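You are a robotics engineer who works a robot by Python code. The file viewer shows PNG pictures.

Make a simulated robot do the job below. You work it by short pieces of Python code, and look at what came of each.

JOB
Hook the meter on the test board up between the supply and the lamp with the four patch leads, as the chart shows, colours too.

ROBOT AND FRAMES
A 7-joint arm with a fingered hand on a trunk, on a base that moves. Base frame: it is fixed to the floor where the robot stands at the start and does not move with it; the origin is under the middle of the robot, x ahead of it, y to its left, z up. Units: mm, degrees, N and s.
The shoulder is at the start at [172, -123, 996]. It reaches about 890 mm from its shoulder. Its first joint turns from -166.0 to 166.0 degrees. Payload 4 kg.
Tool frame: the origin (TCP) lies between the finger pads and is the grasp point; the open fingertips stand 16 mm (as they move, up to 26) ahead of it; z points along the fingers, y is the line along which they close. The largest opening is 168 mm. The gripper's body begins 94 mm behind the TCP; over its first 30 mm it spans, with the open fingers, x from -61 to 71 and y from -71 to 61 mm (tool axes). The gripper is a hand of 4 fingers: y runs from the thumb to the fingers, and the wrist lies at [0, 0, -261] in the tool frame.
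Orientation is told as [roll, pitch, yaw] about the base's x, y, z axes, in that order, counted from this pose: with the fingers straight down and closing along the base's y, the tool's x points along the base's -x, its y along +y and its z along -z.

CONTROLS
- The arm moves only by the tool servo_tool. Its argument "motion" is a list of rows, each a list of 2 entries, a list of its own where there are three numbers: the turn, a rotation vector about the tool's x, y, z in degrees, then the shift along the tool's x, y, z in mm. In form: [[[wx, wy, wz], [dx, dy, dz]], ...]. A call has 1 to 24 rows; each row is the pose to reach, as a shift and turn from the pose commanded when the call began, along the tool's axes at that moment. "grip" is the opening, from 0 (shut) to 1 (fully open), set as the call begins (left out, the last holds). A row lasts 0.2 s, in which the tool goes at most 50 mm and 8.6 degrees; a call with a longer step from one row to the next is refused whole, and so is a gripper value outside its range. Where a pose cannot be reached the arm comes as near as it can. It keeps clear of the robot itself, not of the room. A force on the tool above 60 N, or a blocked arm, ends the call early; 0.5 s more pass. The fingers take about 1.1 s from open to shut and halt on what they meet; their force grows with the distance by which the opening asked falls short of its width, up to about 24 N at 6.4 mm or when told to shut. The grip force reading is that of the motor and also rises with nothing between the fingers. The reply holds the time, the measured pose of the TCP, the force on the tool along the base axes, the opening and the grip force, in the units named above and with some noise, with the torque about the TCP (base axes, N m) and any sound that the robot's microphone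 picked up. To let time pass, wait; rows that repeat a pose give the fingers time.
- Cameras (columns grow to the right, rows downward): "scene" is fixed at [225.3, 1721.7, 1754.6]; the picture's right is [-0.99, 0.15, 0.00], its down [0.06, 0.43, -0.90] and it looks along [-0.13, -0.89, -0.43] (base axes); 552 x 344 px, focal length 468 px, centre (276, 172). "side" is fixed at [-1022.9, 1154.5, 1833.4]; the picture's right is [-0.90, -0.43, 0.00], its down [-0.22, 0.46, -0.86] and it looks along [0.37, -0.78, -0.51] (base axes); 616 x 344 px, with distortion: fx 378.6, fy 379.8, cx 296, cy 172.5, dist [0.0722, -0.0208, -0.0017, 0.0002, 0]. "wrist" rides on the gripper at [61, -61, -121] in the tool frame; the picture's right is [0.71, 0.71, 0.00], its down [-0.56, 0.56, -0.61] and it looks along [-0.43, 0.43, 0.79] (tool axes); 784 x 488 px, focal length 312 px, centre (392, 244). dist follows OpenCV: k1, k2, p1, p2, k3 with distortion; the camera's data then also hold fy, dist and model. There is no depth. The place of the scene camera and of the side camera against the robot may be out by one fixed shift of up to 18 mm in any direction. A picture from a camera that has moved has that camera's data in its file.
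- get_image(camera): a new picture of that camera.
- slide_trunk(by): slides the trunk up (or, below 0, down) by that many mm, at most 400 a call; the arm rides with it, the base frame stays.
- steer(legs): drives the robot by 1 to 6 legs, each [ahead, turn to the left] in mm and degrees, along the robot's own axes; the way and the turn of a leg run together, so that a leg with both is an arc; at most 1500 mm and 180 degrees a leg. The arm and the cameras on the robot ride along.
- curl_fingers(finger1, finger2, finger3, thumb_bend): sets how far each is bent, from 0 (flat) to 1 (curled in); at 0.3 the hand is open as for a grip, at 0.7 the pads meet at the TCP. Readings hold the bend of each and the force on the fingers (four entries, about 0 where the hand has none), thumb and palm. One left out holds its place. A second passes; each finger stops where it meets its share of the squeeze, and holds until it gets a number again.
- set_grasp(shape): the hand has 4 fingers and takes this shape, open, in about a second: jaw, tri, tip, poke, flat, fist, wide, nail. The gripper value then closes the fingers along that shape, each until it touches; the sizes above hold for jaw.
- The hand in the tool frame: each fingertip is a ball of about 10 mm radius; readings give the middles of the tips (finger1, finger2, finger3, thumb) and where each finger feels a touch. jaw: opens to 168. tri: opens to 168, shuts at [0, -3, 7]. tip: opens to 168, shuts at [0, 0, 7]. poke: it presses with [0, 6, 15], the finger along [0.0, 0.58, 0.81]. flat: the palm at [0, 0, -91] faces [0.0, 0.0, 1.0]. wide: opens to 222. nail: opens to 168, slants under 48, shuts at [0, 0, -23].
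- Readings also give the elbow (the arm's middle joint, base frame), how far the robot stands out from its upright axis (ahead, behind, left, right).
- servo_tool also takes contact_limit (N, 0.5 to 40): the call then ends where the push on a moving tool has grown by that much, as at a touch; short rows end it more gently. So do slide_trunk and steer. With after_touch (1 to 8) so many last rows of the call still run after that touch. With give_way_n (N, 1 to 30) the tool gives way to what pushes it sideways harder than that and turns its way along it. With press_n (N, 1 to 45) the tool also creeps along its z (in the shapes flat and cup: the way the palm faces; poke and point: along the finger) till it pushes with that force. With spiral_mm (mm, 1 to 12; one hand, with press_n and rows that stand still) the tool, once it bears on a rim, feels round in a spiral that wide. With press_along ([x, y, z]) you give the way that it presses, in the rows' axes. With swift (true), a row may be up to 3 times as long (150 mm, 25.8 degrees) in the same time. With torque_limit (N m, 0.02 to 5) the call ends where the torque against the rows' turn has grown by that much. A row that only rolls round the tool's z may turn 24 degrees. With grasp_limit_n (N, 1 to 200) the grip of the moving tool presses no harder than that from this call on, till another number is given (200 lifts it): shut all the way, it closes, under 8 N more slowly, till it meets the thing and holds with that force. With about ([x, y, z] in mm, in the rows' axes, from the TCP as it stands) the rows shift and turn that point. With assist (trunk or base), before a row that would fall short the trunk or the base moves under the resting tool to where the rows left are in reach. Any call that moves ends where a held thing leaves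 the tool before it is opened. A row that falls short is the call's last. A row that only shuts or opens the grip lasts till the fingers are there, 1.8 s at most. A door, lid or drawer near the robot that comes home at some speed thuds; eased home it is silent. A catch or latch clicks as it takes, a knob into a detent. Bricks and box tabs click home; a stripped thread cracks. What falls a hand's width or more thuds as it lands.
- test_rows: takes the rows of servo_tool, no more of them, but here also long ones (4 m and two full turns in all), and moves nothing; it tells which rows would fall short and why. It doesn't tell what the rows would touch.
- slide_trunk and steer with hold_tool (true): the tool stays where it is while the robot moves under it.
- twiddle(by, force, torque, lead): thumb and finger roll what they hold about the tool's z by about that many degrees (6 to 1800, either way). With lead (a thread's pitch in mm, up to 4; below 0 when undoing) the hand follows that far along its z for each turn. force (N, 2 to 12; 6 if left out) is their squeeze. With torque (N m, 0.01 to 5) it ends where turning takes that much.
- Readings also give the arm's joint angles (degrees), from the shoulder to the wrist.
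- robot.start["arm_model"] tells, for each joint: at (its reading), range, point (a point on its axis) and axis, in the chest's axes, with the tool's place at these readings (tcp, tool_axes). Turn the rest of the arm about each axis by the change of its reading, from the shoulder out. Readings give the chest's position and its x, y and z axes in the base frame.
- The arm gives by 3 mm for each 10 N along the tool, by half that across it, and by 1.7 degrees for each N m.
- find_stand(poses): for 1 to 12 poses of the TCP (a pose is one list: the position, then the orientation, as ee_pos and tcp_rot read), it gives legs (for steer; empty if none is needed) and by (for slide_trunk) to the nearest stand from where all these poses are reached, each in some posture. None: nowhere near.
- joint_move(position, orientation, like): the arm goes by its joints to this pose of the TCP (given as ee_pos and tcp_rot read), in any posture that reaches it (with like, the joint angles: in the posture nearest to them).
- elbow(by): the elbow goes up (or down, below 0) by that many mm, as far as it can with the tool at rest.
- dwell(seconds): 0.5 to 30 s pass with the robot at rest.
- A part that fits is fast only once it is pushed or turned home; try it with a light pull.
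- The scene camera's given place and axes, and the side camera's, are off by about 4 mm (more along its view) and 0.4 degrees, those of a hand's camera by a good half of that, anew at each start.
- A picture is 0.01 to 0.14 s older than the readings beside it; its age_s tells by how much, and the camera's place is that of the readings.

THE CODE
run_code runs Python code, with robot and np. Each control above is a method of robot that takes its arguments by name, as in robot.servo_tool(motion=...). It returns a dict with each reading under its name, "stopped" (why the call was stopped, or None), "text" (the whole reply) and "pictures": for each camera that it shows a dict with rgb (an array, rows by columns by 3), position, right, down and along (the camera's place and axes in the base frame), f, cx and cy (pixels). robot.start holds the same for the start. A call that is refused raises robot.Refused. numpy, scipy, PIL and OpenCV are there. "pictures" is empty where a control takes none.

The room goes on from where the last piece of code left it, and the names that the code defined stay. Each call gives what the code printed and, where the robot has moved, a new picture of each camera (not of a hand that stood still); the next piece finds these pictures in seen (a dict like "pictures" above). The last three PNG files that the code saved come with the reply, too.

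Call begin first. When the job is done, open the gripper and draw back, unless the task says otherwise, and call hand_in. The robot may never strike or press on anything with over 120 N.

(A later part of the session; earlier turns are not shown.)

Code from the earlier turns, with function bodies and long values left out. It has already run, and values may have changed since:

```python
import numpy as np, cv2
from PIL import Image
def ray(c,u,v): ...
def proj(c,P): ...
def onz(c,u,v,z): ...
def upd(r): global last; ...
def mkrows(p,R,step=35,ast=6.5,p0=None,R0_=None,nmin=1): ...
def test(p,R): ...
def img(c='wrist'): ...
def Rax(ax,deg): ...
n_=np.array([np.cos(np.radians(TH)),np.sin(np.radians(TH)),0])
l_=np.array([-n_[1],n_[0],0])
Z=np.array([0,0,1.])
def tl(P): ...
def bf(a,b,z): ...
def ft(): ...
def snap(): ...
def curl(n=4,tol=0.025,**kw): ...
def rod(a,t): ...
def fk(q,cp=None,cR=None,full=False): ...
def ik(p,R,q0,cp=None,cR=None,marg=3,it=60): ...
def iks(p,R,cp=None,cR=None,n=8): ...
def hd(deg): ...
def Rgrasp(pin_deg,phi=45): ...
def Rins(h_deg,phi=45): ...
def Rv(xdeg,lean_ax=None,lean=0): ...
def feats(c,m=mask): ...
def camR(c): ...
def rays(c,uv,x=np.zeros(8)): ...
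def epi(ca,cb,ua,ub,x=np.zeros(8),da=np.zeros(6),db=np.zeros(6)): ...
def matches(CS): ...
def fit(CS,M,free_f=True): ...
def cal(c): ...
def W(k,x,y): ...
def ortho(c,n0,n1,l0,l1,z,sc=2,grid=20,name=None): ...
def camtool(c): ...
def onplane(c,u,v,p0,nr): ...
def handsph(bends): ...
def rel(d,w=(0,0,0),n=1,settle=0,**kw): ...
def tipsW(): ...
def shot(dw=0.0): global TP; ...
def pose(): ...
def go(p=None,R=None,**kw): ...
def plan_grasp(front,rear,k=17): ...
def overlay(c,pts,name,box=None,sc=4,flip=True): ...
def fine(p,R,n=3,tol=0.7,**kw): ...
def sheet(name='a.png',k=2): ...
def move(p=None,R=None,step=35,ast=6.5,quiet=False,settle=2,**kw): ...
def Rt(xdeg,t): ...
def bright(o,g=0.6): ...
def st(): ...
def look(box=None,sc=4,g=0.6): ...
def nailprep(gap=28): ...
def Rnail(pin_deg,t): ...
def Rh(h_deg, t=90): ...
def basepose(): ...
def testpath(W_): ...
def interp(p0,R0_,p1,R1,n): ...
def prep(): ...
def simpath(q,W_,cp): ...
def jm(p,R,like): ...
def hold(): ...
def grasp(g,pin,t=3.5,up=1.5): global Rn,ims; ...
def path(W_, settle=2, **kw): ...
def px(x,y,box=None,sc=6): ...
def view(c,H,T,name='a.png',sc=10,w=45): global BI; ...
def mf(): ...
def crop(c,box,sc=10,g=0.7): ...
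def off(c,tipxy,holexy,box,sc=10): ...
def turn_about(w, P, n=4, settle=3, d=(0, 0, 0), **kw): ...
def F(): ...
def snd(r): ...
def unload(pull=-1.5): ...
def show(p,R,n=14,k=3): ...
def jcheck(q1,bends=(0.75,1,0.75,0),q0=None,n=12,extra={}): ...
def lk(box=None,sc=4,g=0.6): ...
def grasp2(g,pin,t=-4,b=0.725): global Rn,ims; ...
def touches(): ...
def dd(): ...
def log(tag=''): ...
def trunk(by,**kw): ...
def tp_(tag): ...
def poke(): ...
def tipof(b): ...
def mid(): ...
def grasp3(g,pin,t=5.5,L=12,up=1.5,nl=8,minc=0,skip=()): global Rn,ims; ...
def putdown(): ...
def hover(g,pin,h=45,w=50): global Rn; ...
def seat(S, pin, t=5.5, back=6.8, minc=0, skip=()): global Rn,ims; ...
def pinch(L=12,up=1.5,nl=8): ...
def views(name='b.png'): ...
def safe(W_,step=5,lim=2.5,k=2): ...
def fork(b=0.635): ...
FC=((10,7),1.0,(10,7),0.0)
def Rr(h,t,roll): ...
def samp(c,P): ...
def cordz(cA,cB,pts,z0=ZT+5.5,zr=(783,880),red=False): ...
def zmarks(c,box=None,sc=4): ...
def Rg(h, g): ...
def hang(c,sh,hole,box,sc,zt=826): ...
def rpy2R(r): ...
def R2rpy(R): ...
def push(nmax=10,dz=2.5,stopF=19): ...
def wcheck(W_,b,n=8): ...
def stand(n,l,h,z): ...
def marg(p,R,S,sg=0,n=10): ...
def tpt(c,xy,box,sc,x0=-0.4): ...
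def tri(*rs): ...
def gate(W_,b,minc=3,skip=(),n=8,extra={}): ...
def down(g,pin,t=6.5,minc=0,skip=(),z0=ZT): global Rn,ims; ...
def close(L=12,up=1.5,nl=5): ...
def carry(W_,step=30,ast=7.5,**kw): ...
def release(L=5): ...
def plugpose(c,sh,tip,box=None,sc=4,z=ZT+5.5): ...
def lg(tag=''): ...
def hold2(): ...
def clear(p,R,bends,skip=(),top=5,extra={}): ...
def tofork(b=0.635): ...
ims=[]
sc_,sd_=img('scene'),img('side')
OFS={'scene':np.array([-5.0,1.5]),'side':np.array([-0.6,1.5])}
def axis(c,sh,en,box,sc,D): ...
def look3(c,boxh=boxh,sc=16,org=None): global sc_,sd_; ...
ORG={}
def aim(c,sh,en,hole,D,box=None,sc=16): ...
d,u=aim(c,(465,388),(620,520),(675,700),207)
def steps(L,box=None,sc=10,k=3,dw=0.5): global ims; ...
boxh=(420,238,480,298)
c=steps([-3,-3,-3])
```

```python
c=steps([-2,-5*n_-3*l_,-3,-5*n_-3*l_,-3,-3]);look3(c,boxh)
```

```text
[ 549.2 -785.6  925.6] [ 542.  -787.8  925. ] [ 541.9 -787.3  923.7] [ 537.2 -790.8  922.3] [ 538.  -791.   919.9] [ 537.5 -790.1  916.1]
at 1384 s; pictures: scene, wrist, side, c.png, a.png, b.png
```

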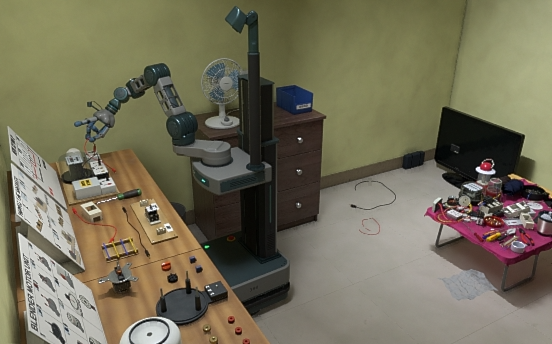

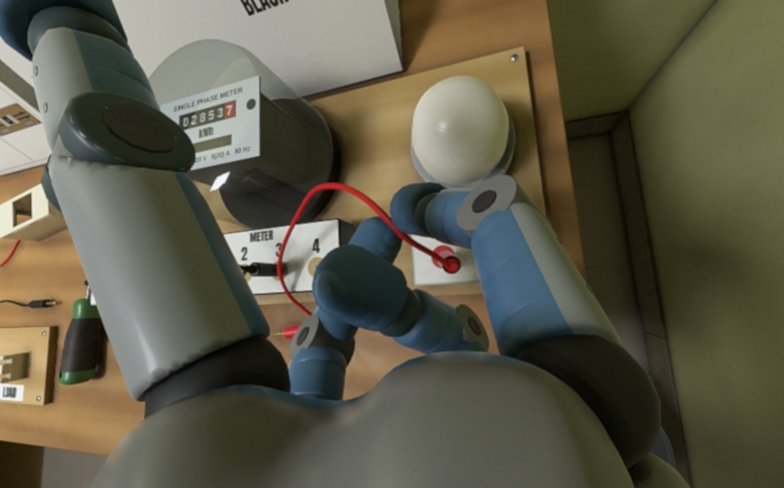

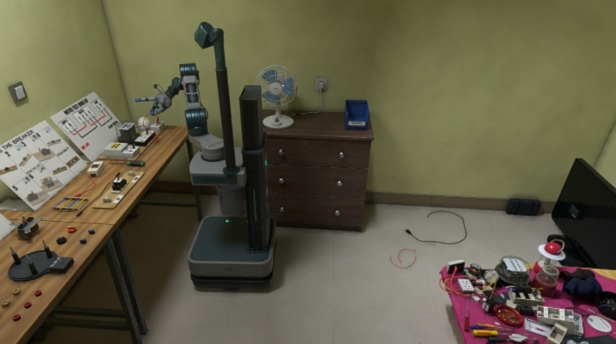

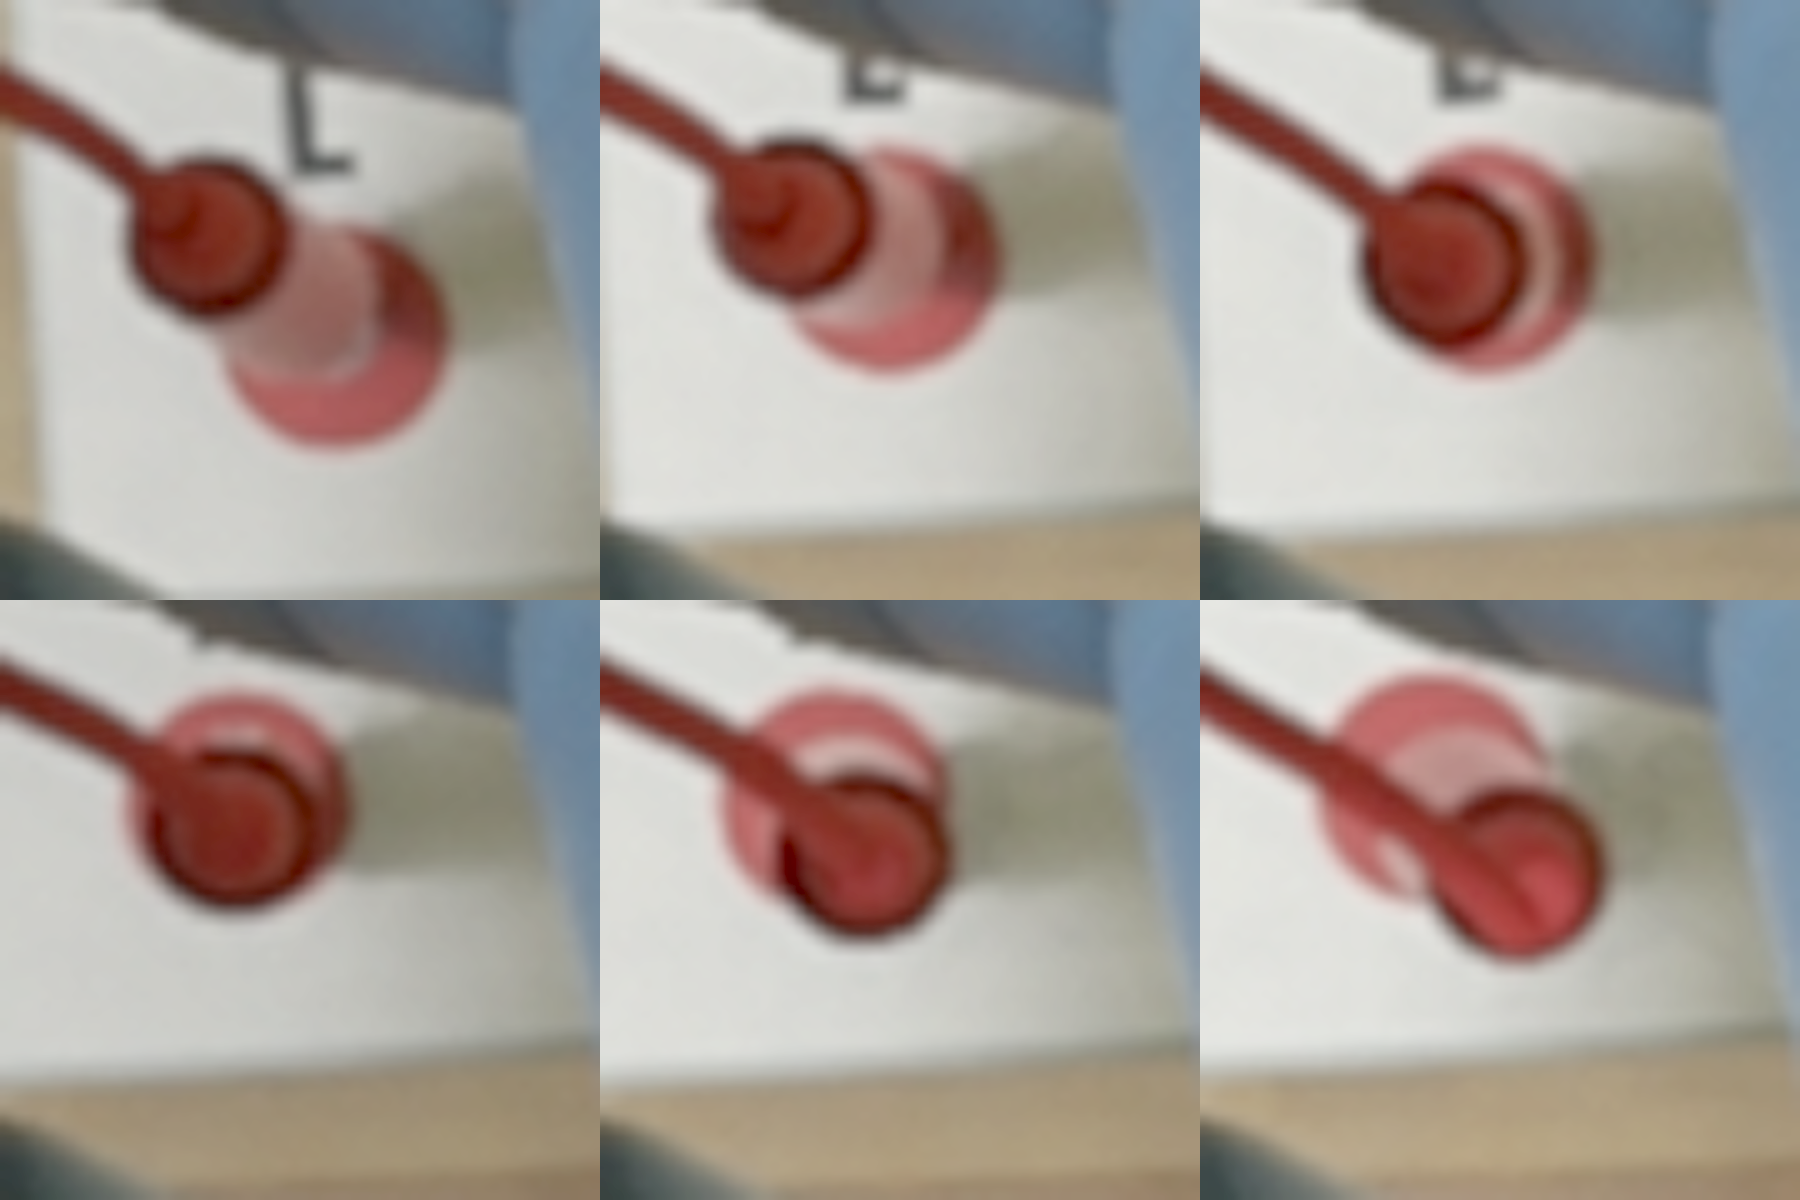

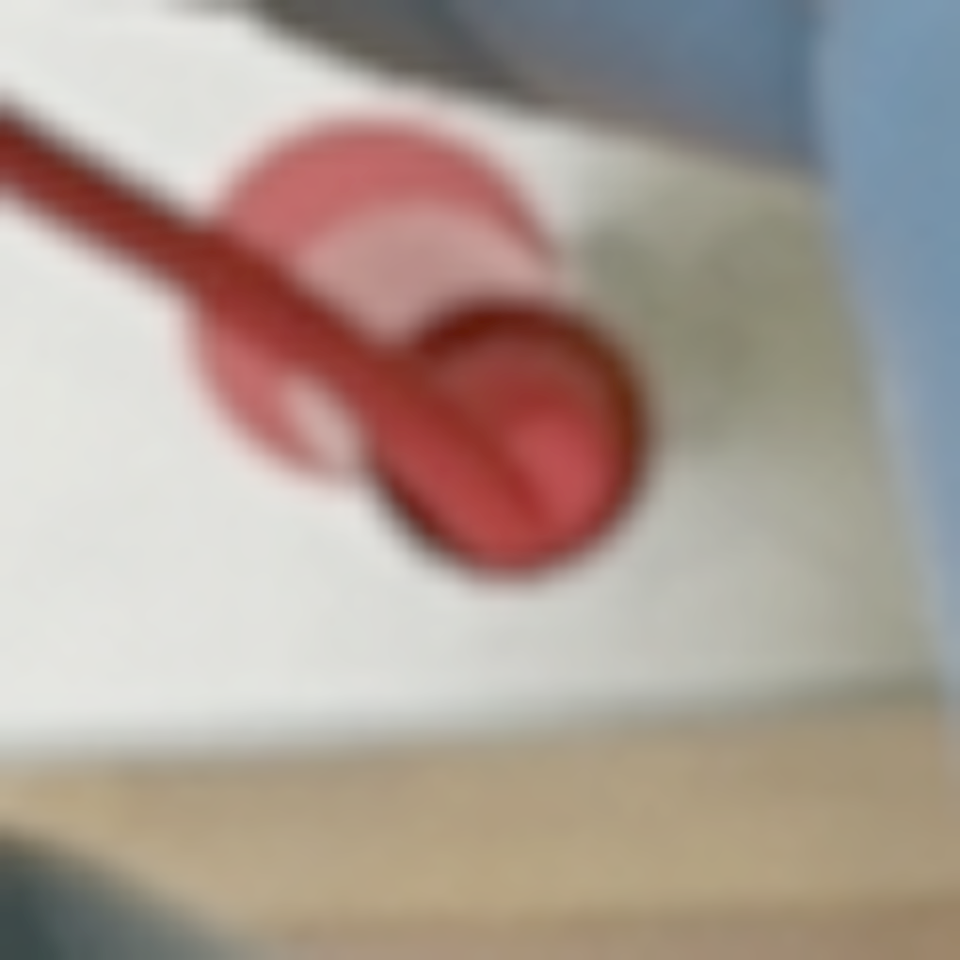

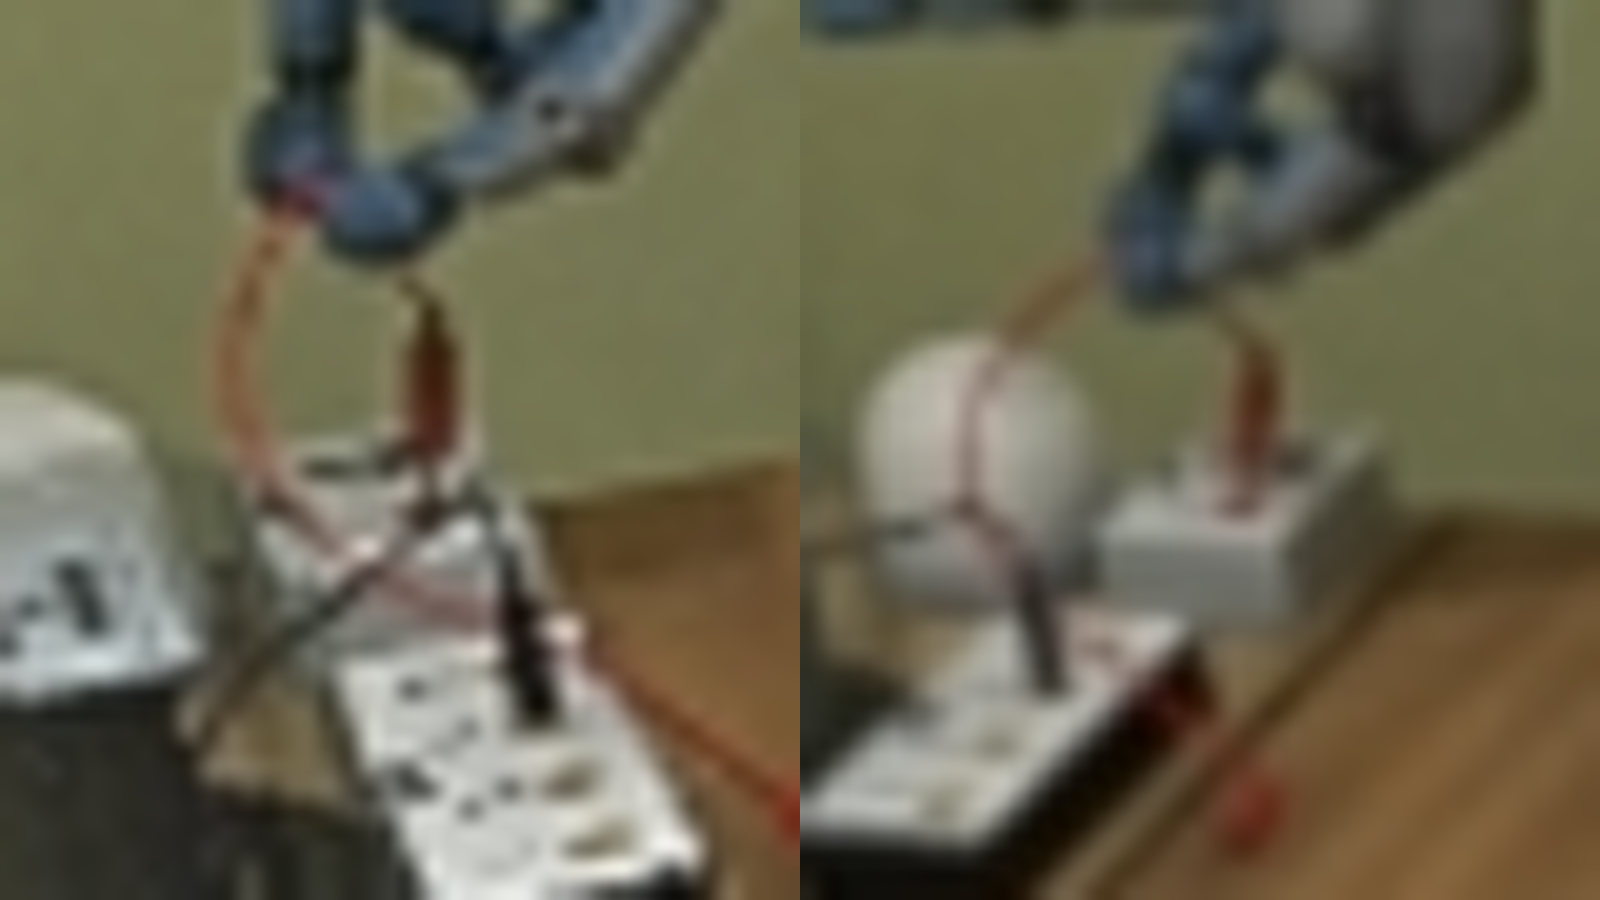

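```python
def lean(c,sh,ring,box=None,sc=16):
    box=box or boxh;cc=cal(c);a=onz(cc,*px(*sh,box,sc),865);b=onz(cc,*px(*ring,box,sc),823.4)
    print('shoulder',tl(a).round(1),'ring',tl(b).round(1),'lean %.1f'%np.degrees(np.arctan(np.linalg.norm((a-b)[:2])/41.6)));return a,b
lean(c,(508,438),(372,297))
c=steps([-3,-3,-3]);look3(c,boxh)
```

```text
shoulder [ 521.4 -809.3  865. ] ring [ 530.9 -799.1  823.4] lean 18.5
[ 537.3 -791.3  914.3] [ 536.3 -789.9  910.8] [ 538.  -792.3  907.3]
at 1394 s; pictures: scene, wrist, side, c.png, a.png, b.png
```

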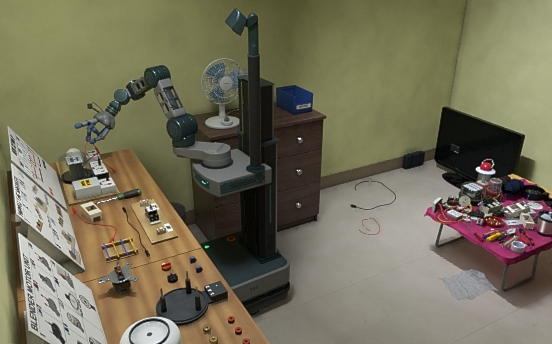

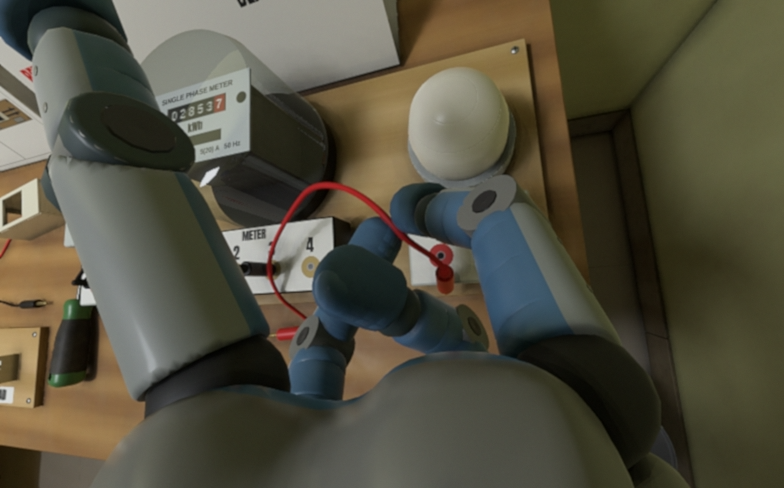

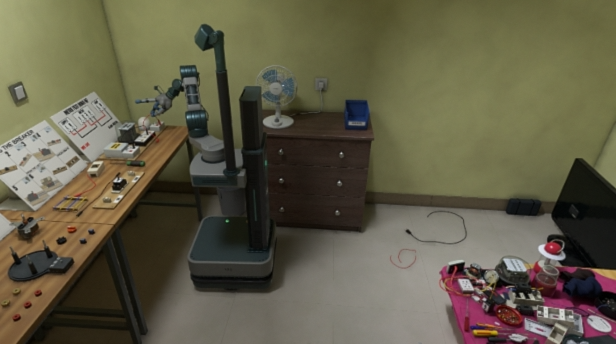

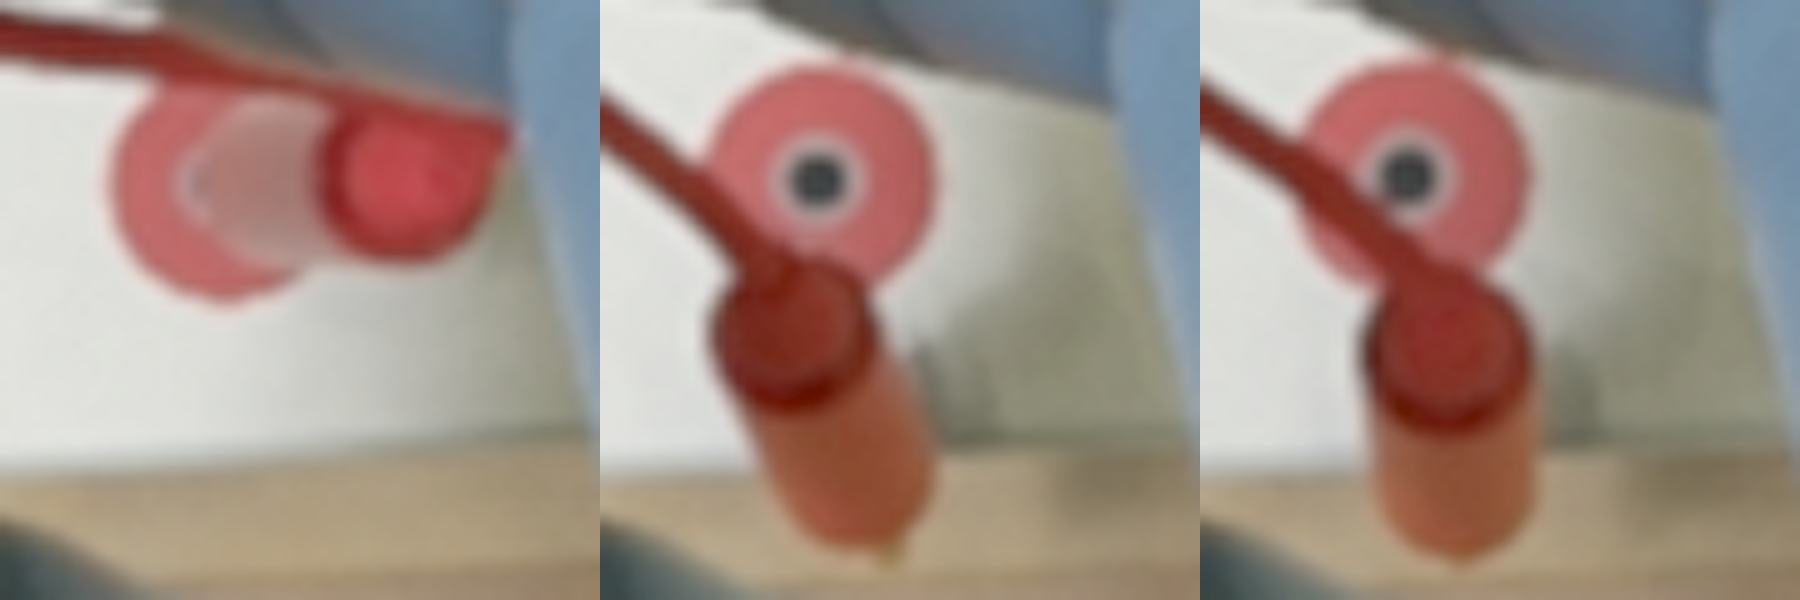

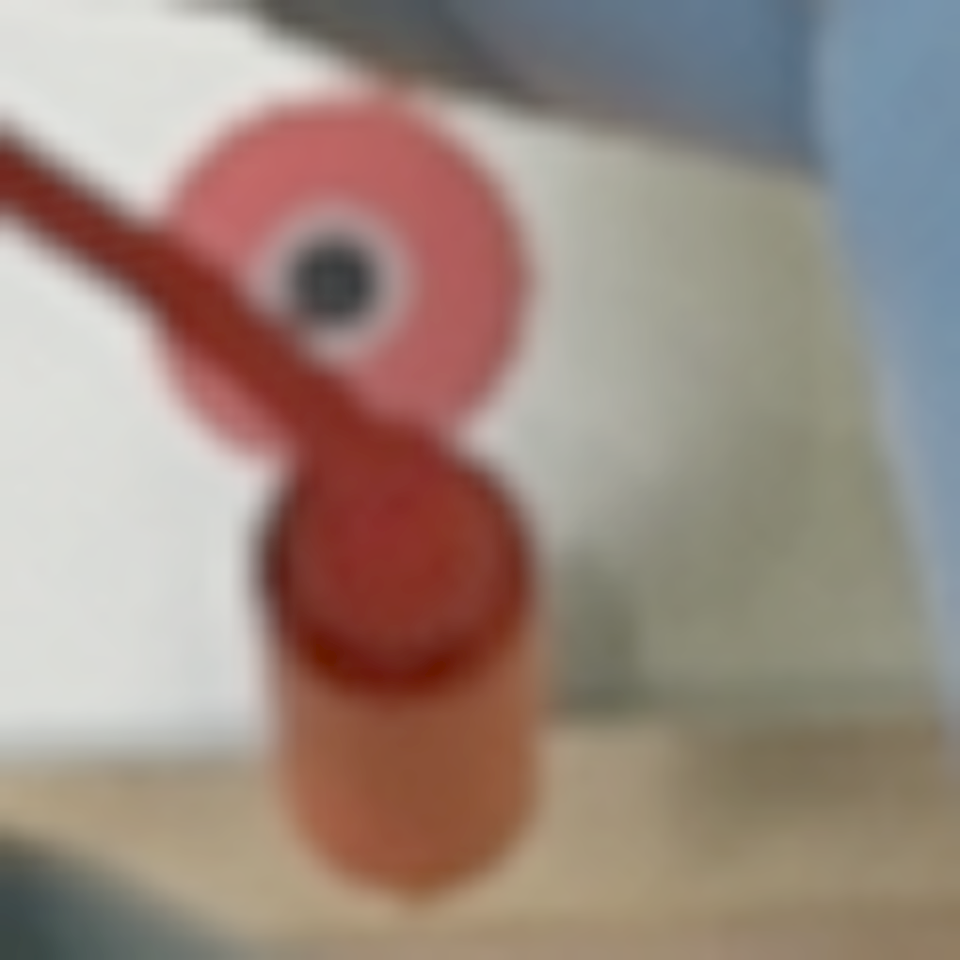

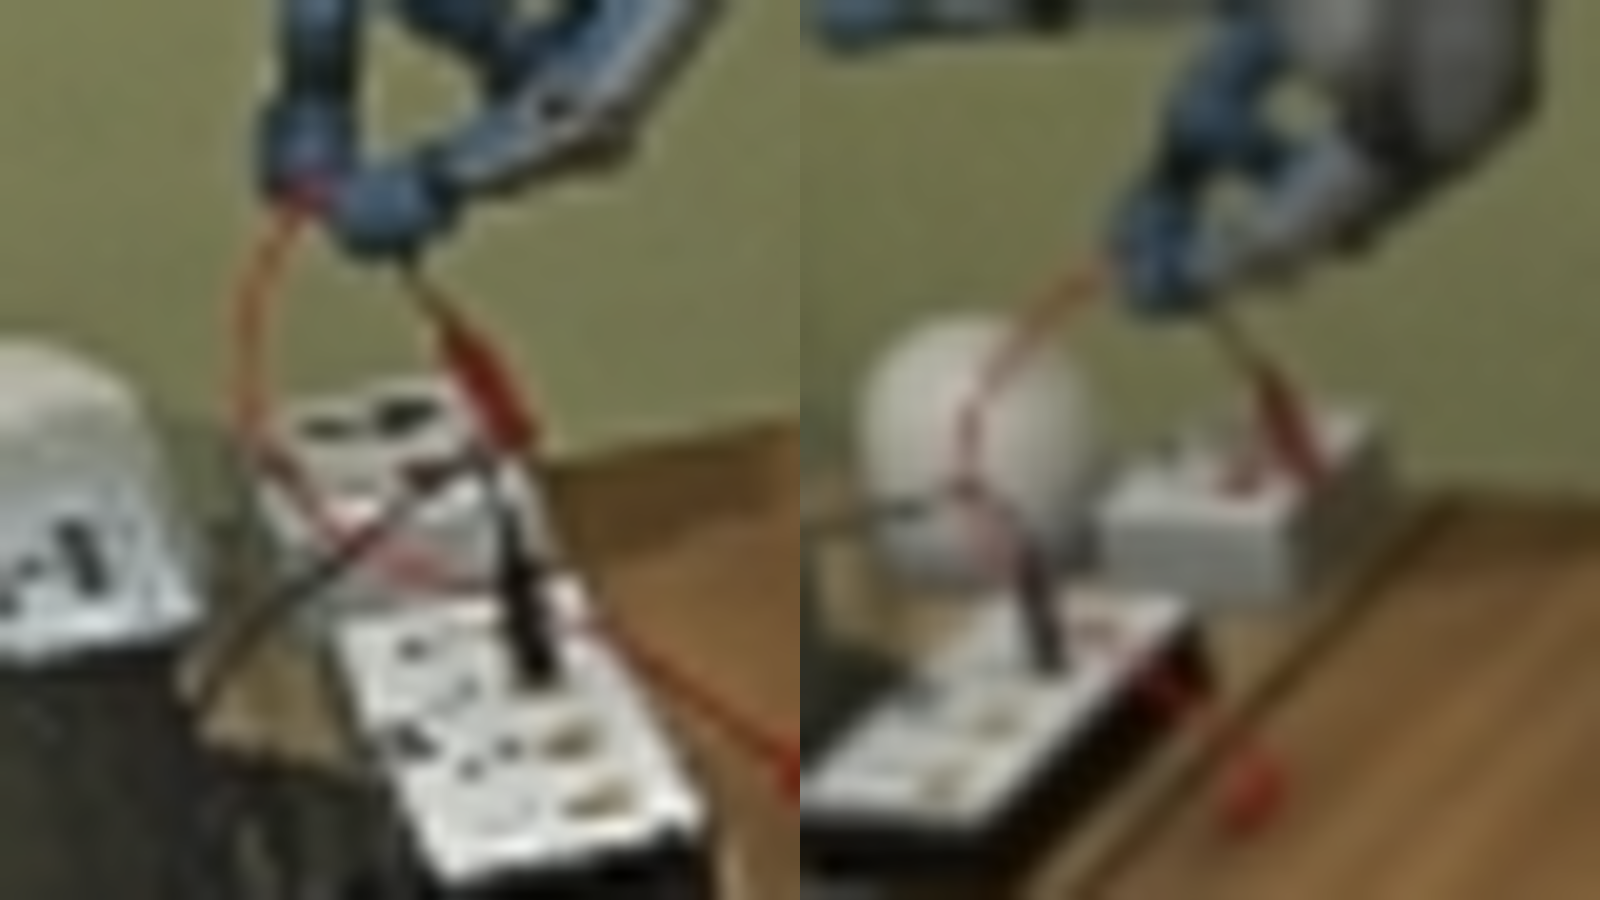

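```python
trunk(15);trunk(20);trunk(15);upd(robot.dwell(seconds=1));c=shot();ims=[crop(c,(420,238,490,308),10,0.6)]
Rd=Rg(42,(-0.33,0.76,0.56));pa,Ra=pose()
W_=[(pa-6*n_+5*Z,Rd)];gate(W_,FC);path(W_,step=3);upd(robot.dwell(seconds=2));c=shot();ims.append(crop(c,(420,238,490,308),10,0.6));sheet('c.png')
boxh=(425,255,485,315);look3(c,boxh)
```

```text
(95.3, 'meter', 'f3tip') every row is in reach
at [ 531.13 -789.57  962.04] err [-1.7   1.31  0.27] 0.3 q [ 46.  30.  22. 115. -57.  14. 108.] hold 0.0 chest 1042.3
at 1401 s; pictures: scene, wrist, side, c.png, a.png, b.png
```

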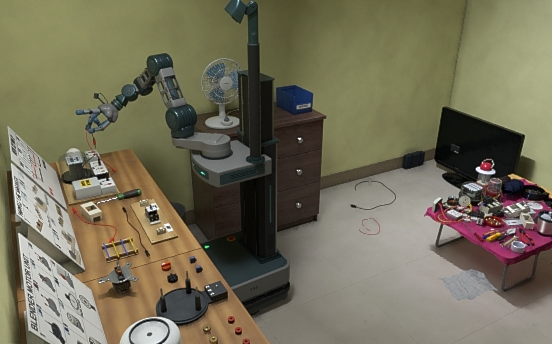

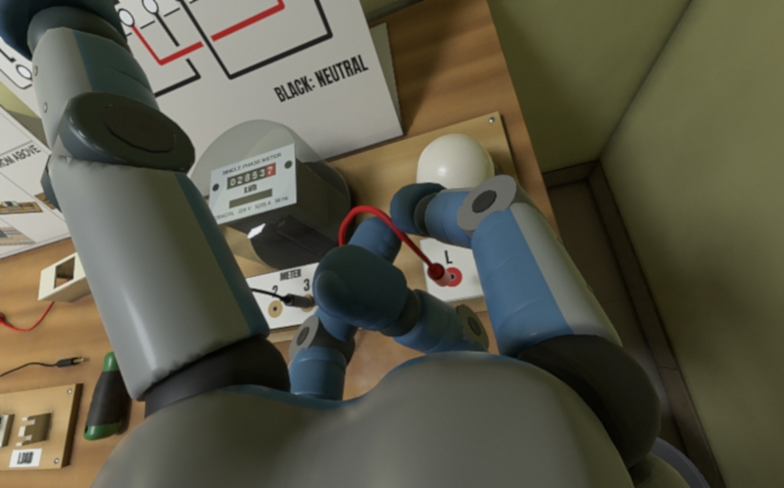

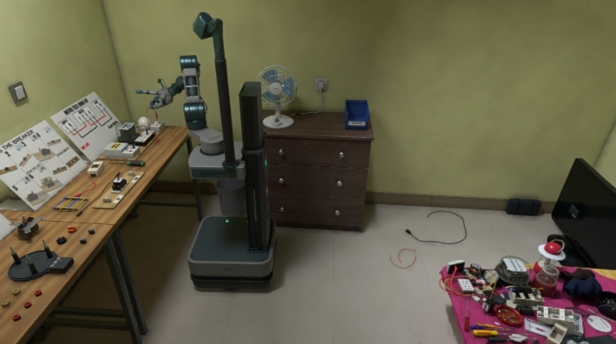

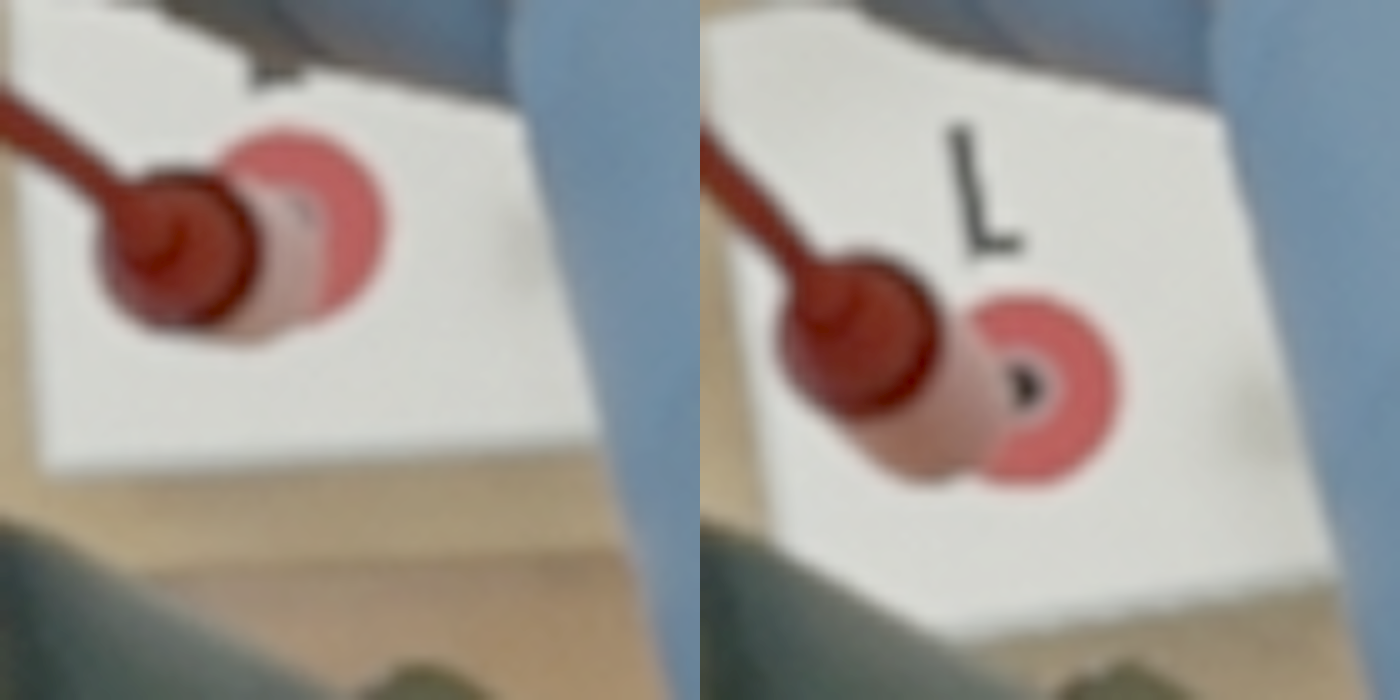

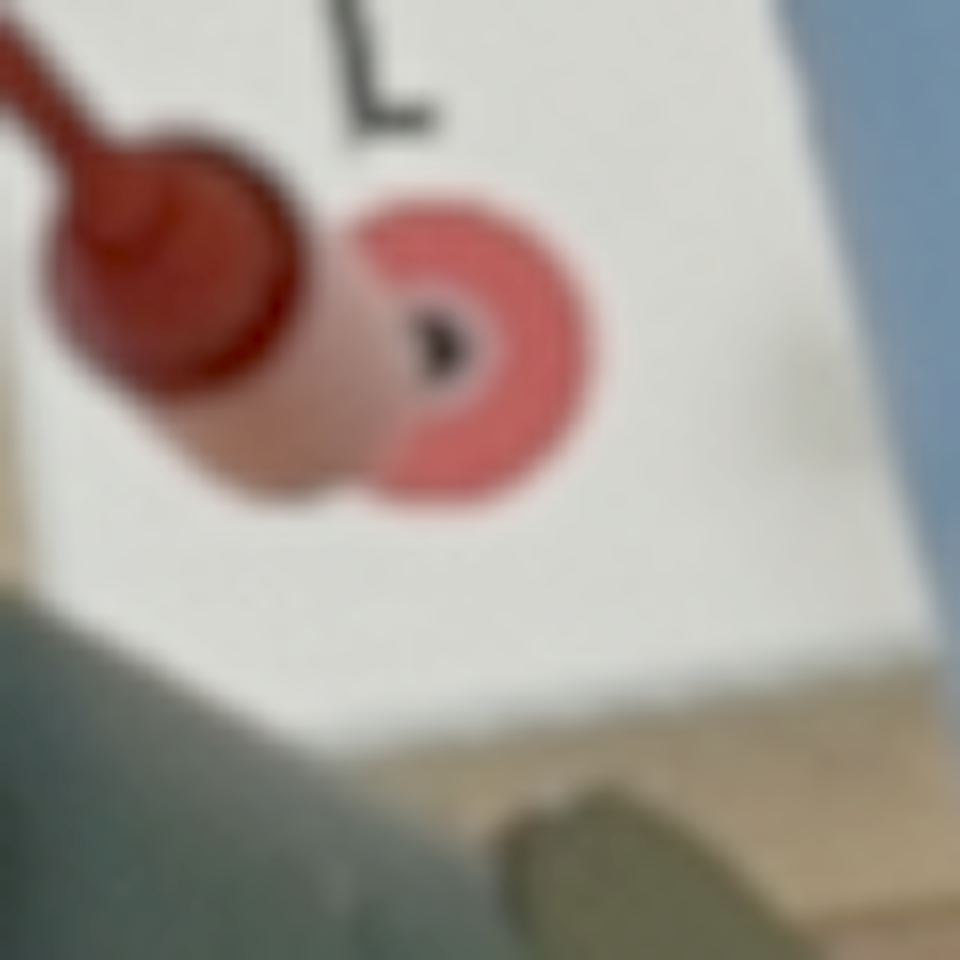

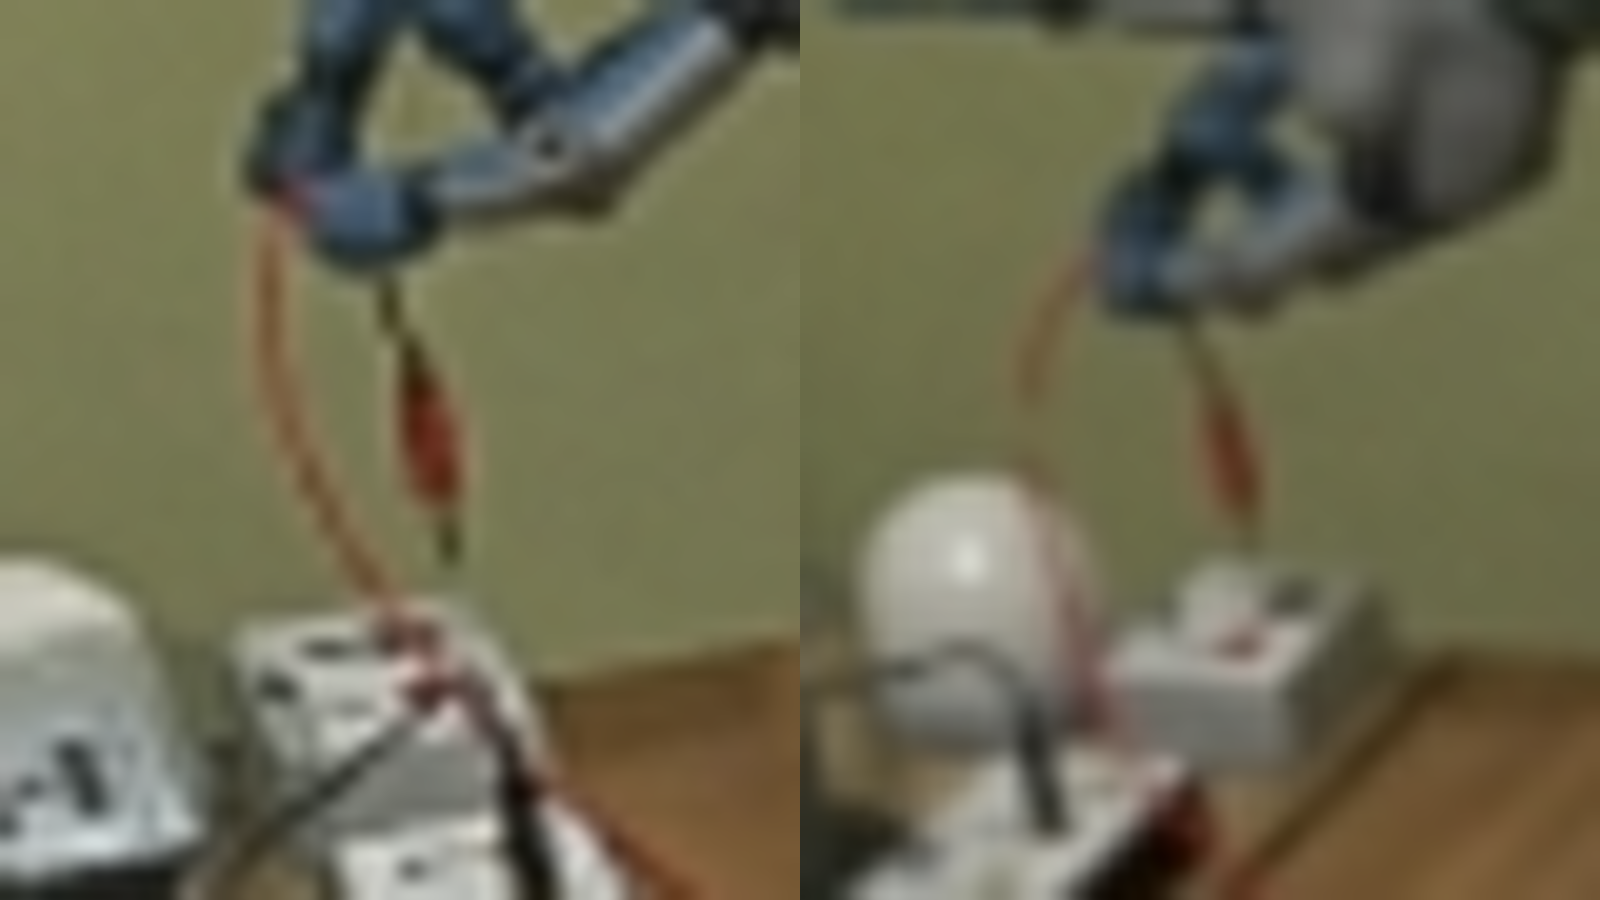

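```python
def tipD(c,sh,en,ps,pd,box=None):
    rs=[ray(cam,*(np.array(ORG[k])+np.array(p)/20-OFS[k])) for k,cam,p in(('scene',sc_,ps),('side',sd_,pd)) if p is not None]
    Ds=np.arange(150,290,0.5);e=[sum(np.linalg.norm(np.cross(axis(c,sh,en,box or boxh,16,D)[2]-o,d))**2 for o,d in rs) for D in Ds]
    D=Ds[np.argmin(e)];print('D',D,np.sqrt(min(e)).round(1));return D
D_=tipD(c,(178,265),(295,385),(452,565),None)
d,u=aim(c,(178,265),(295,385),(440,350),D_)
```

```text
D 204.5 0.3
tip [ 521.2 -796.9  854.7] u [ 0.   -0.01 -1.  ] hole [ 530.9 -799.3  823.4] d [  9.7  -2.4 -31.3]
at 1401 s; pictures: none, as the robot has not moved
```

```python
shot();rel(np.r_[d[:2],0],n=5,settle=2);trunk(-12);trunk(-12);upd(robot.dwell(seconds=2.0));c=shot();print(tl(c['tp']));boxh=(415,245,475,305);look3(c,boxh)
```

```text
[ 541.33 -793.98  938.3 ]
at 1406 s; pictures: scene, wrist, side, a.png, b.png
```

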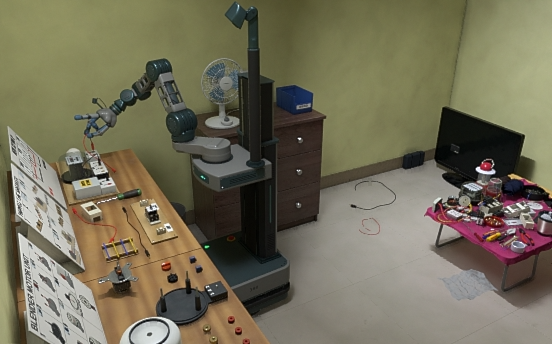

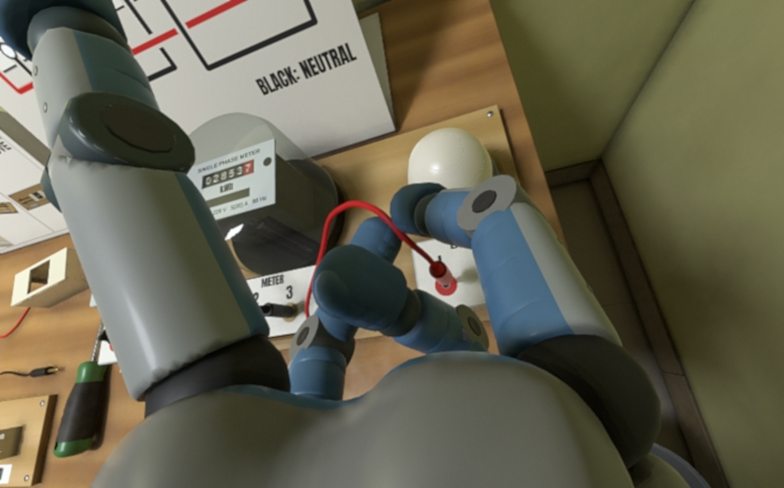

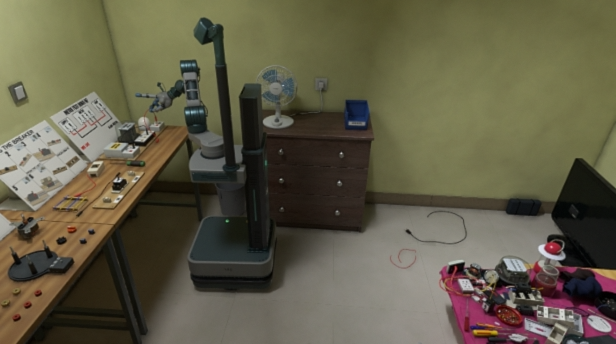

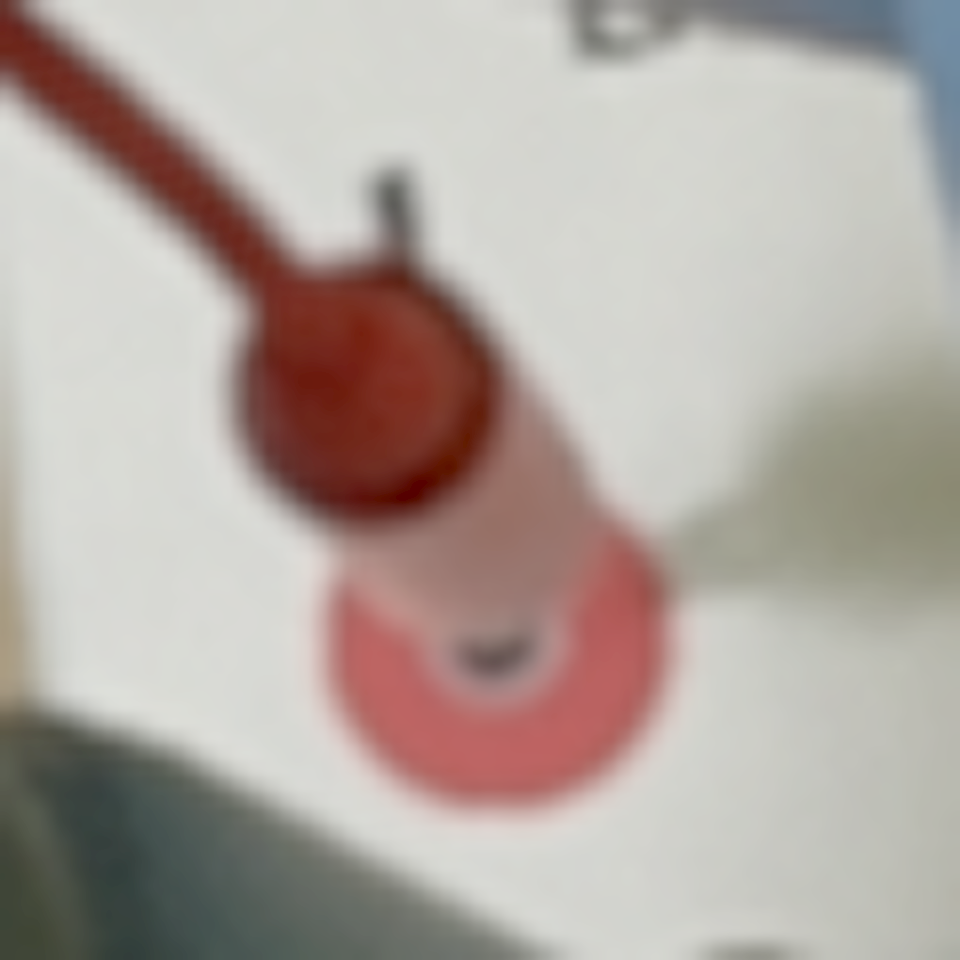

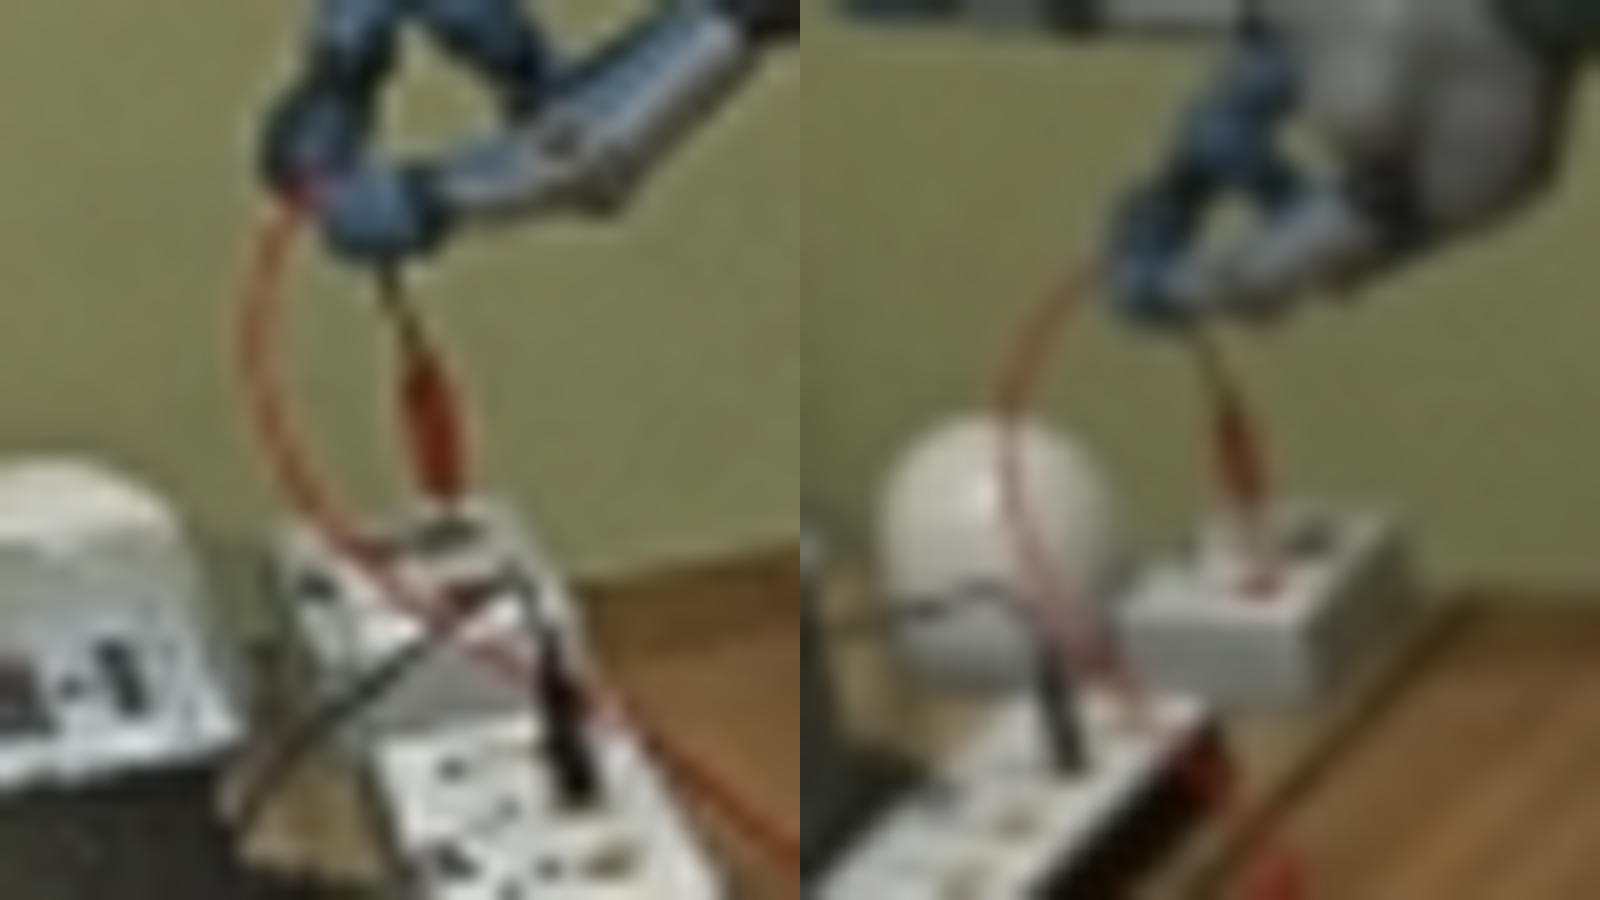

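```python
d,u=aim(c,(367,392),(470,518),(495,640),203)
c=steps([np.r_[d[:2],0],-3],dw=1.0);look3(c,boxh)
```

```text
tip [ 532.2 -802.4  832.5] u [ 0.    0.01 -1.  ] hole [ 531.  -799.6  823.4] d [-1.2  2.8 -9.1]
[ 539.6 -789.1  938.7] [ 539.5 -789.7  935.7]
at 1410 s; pictures: scene, wrist, side, c.png, a.png, b.png
```

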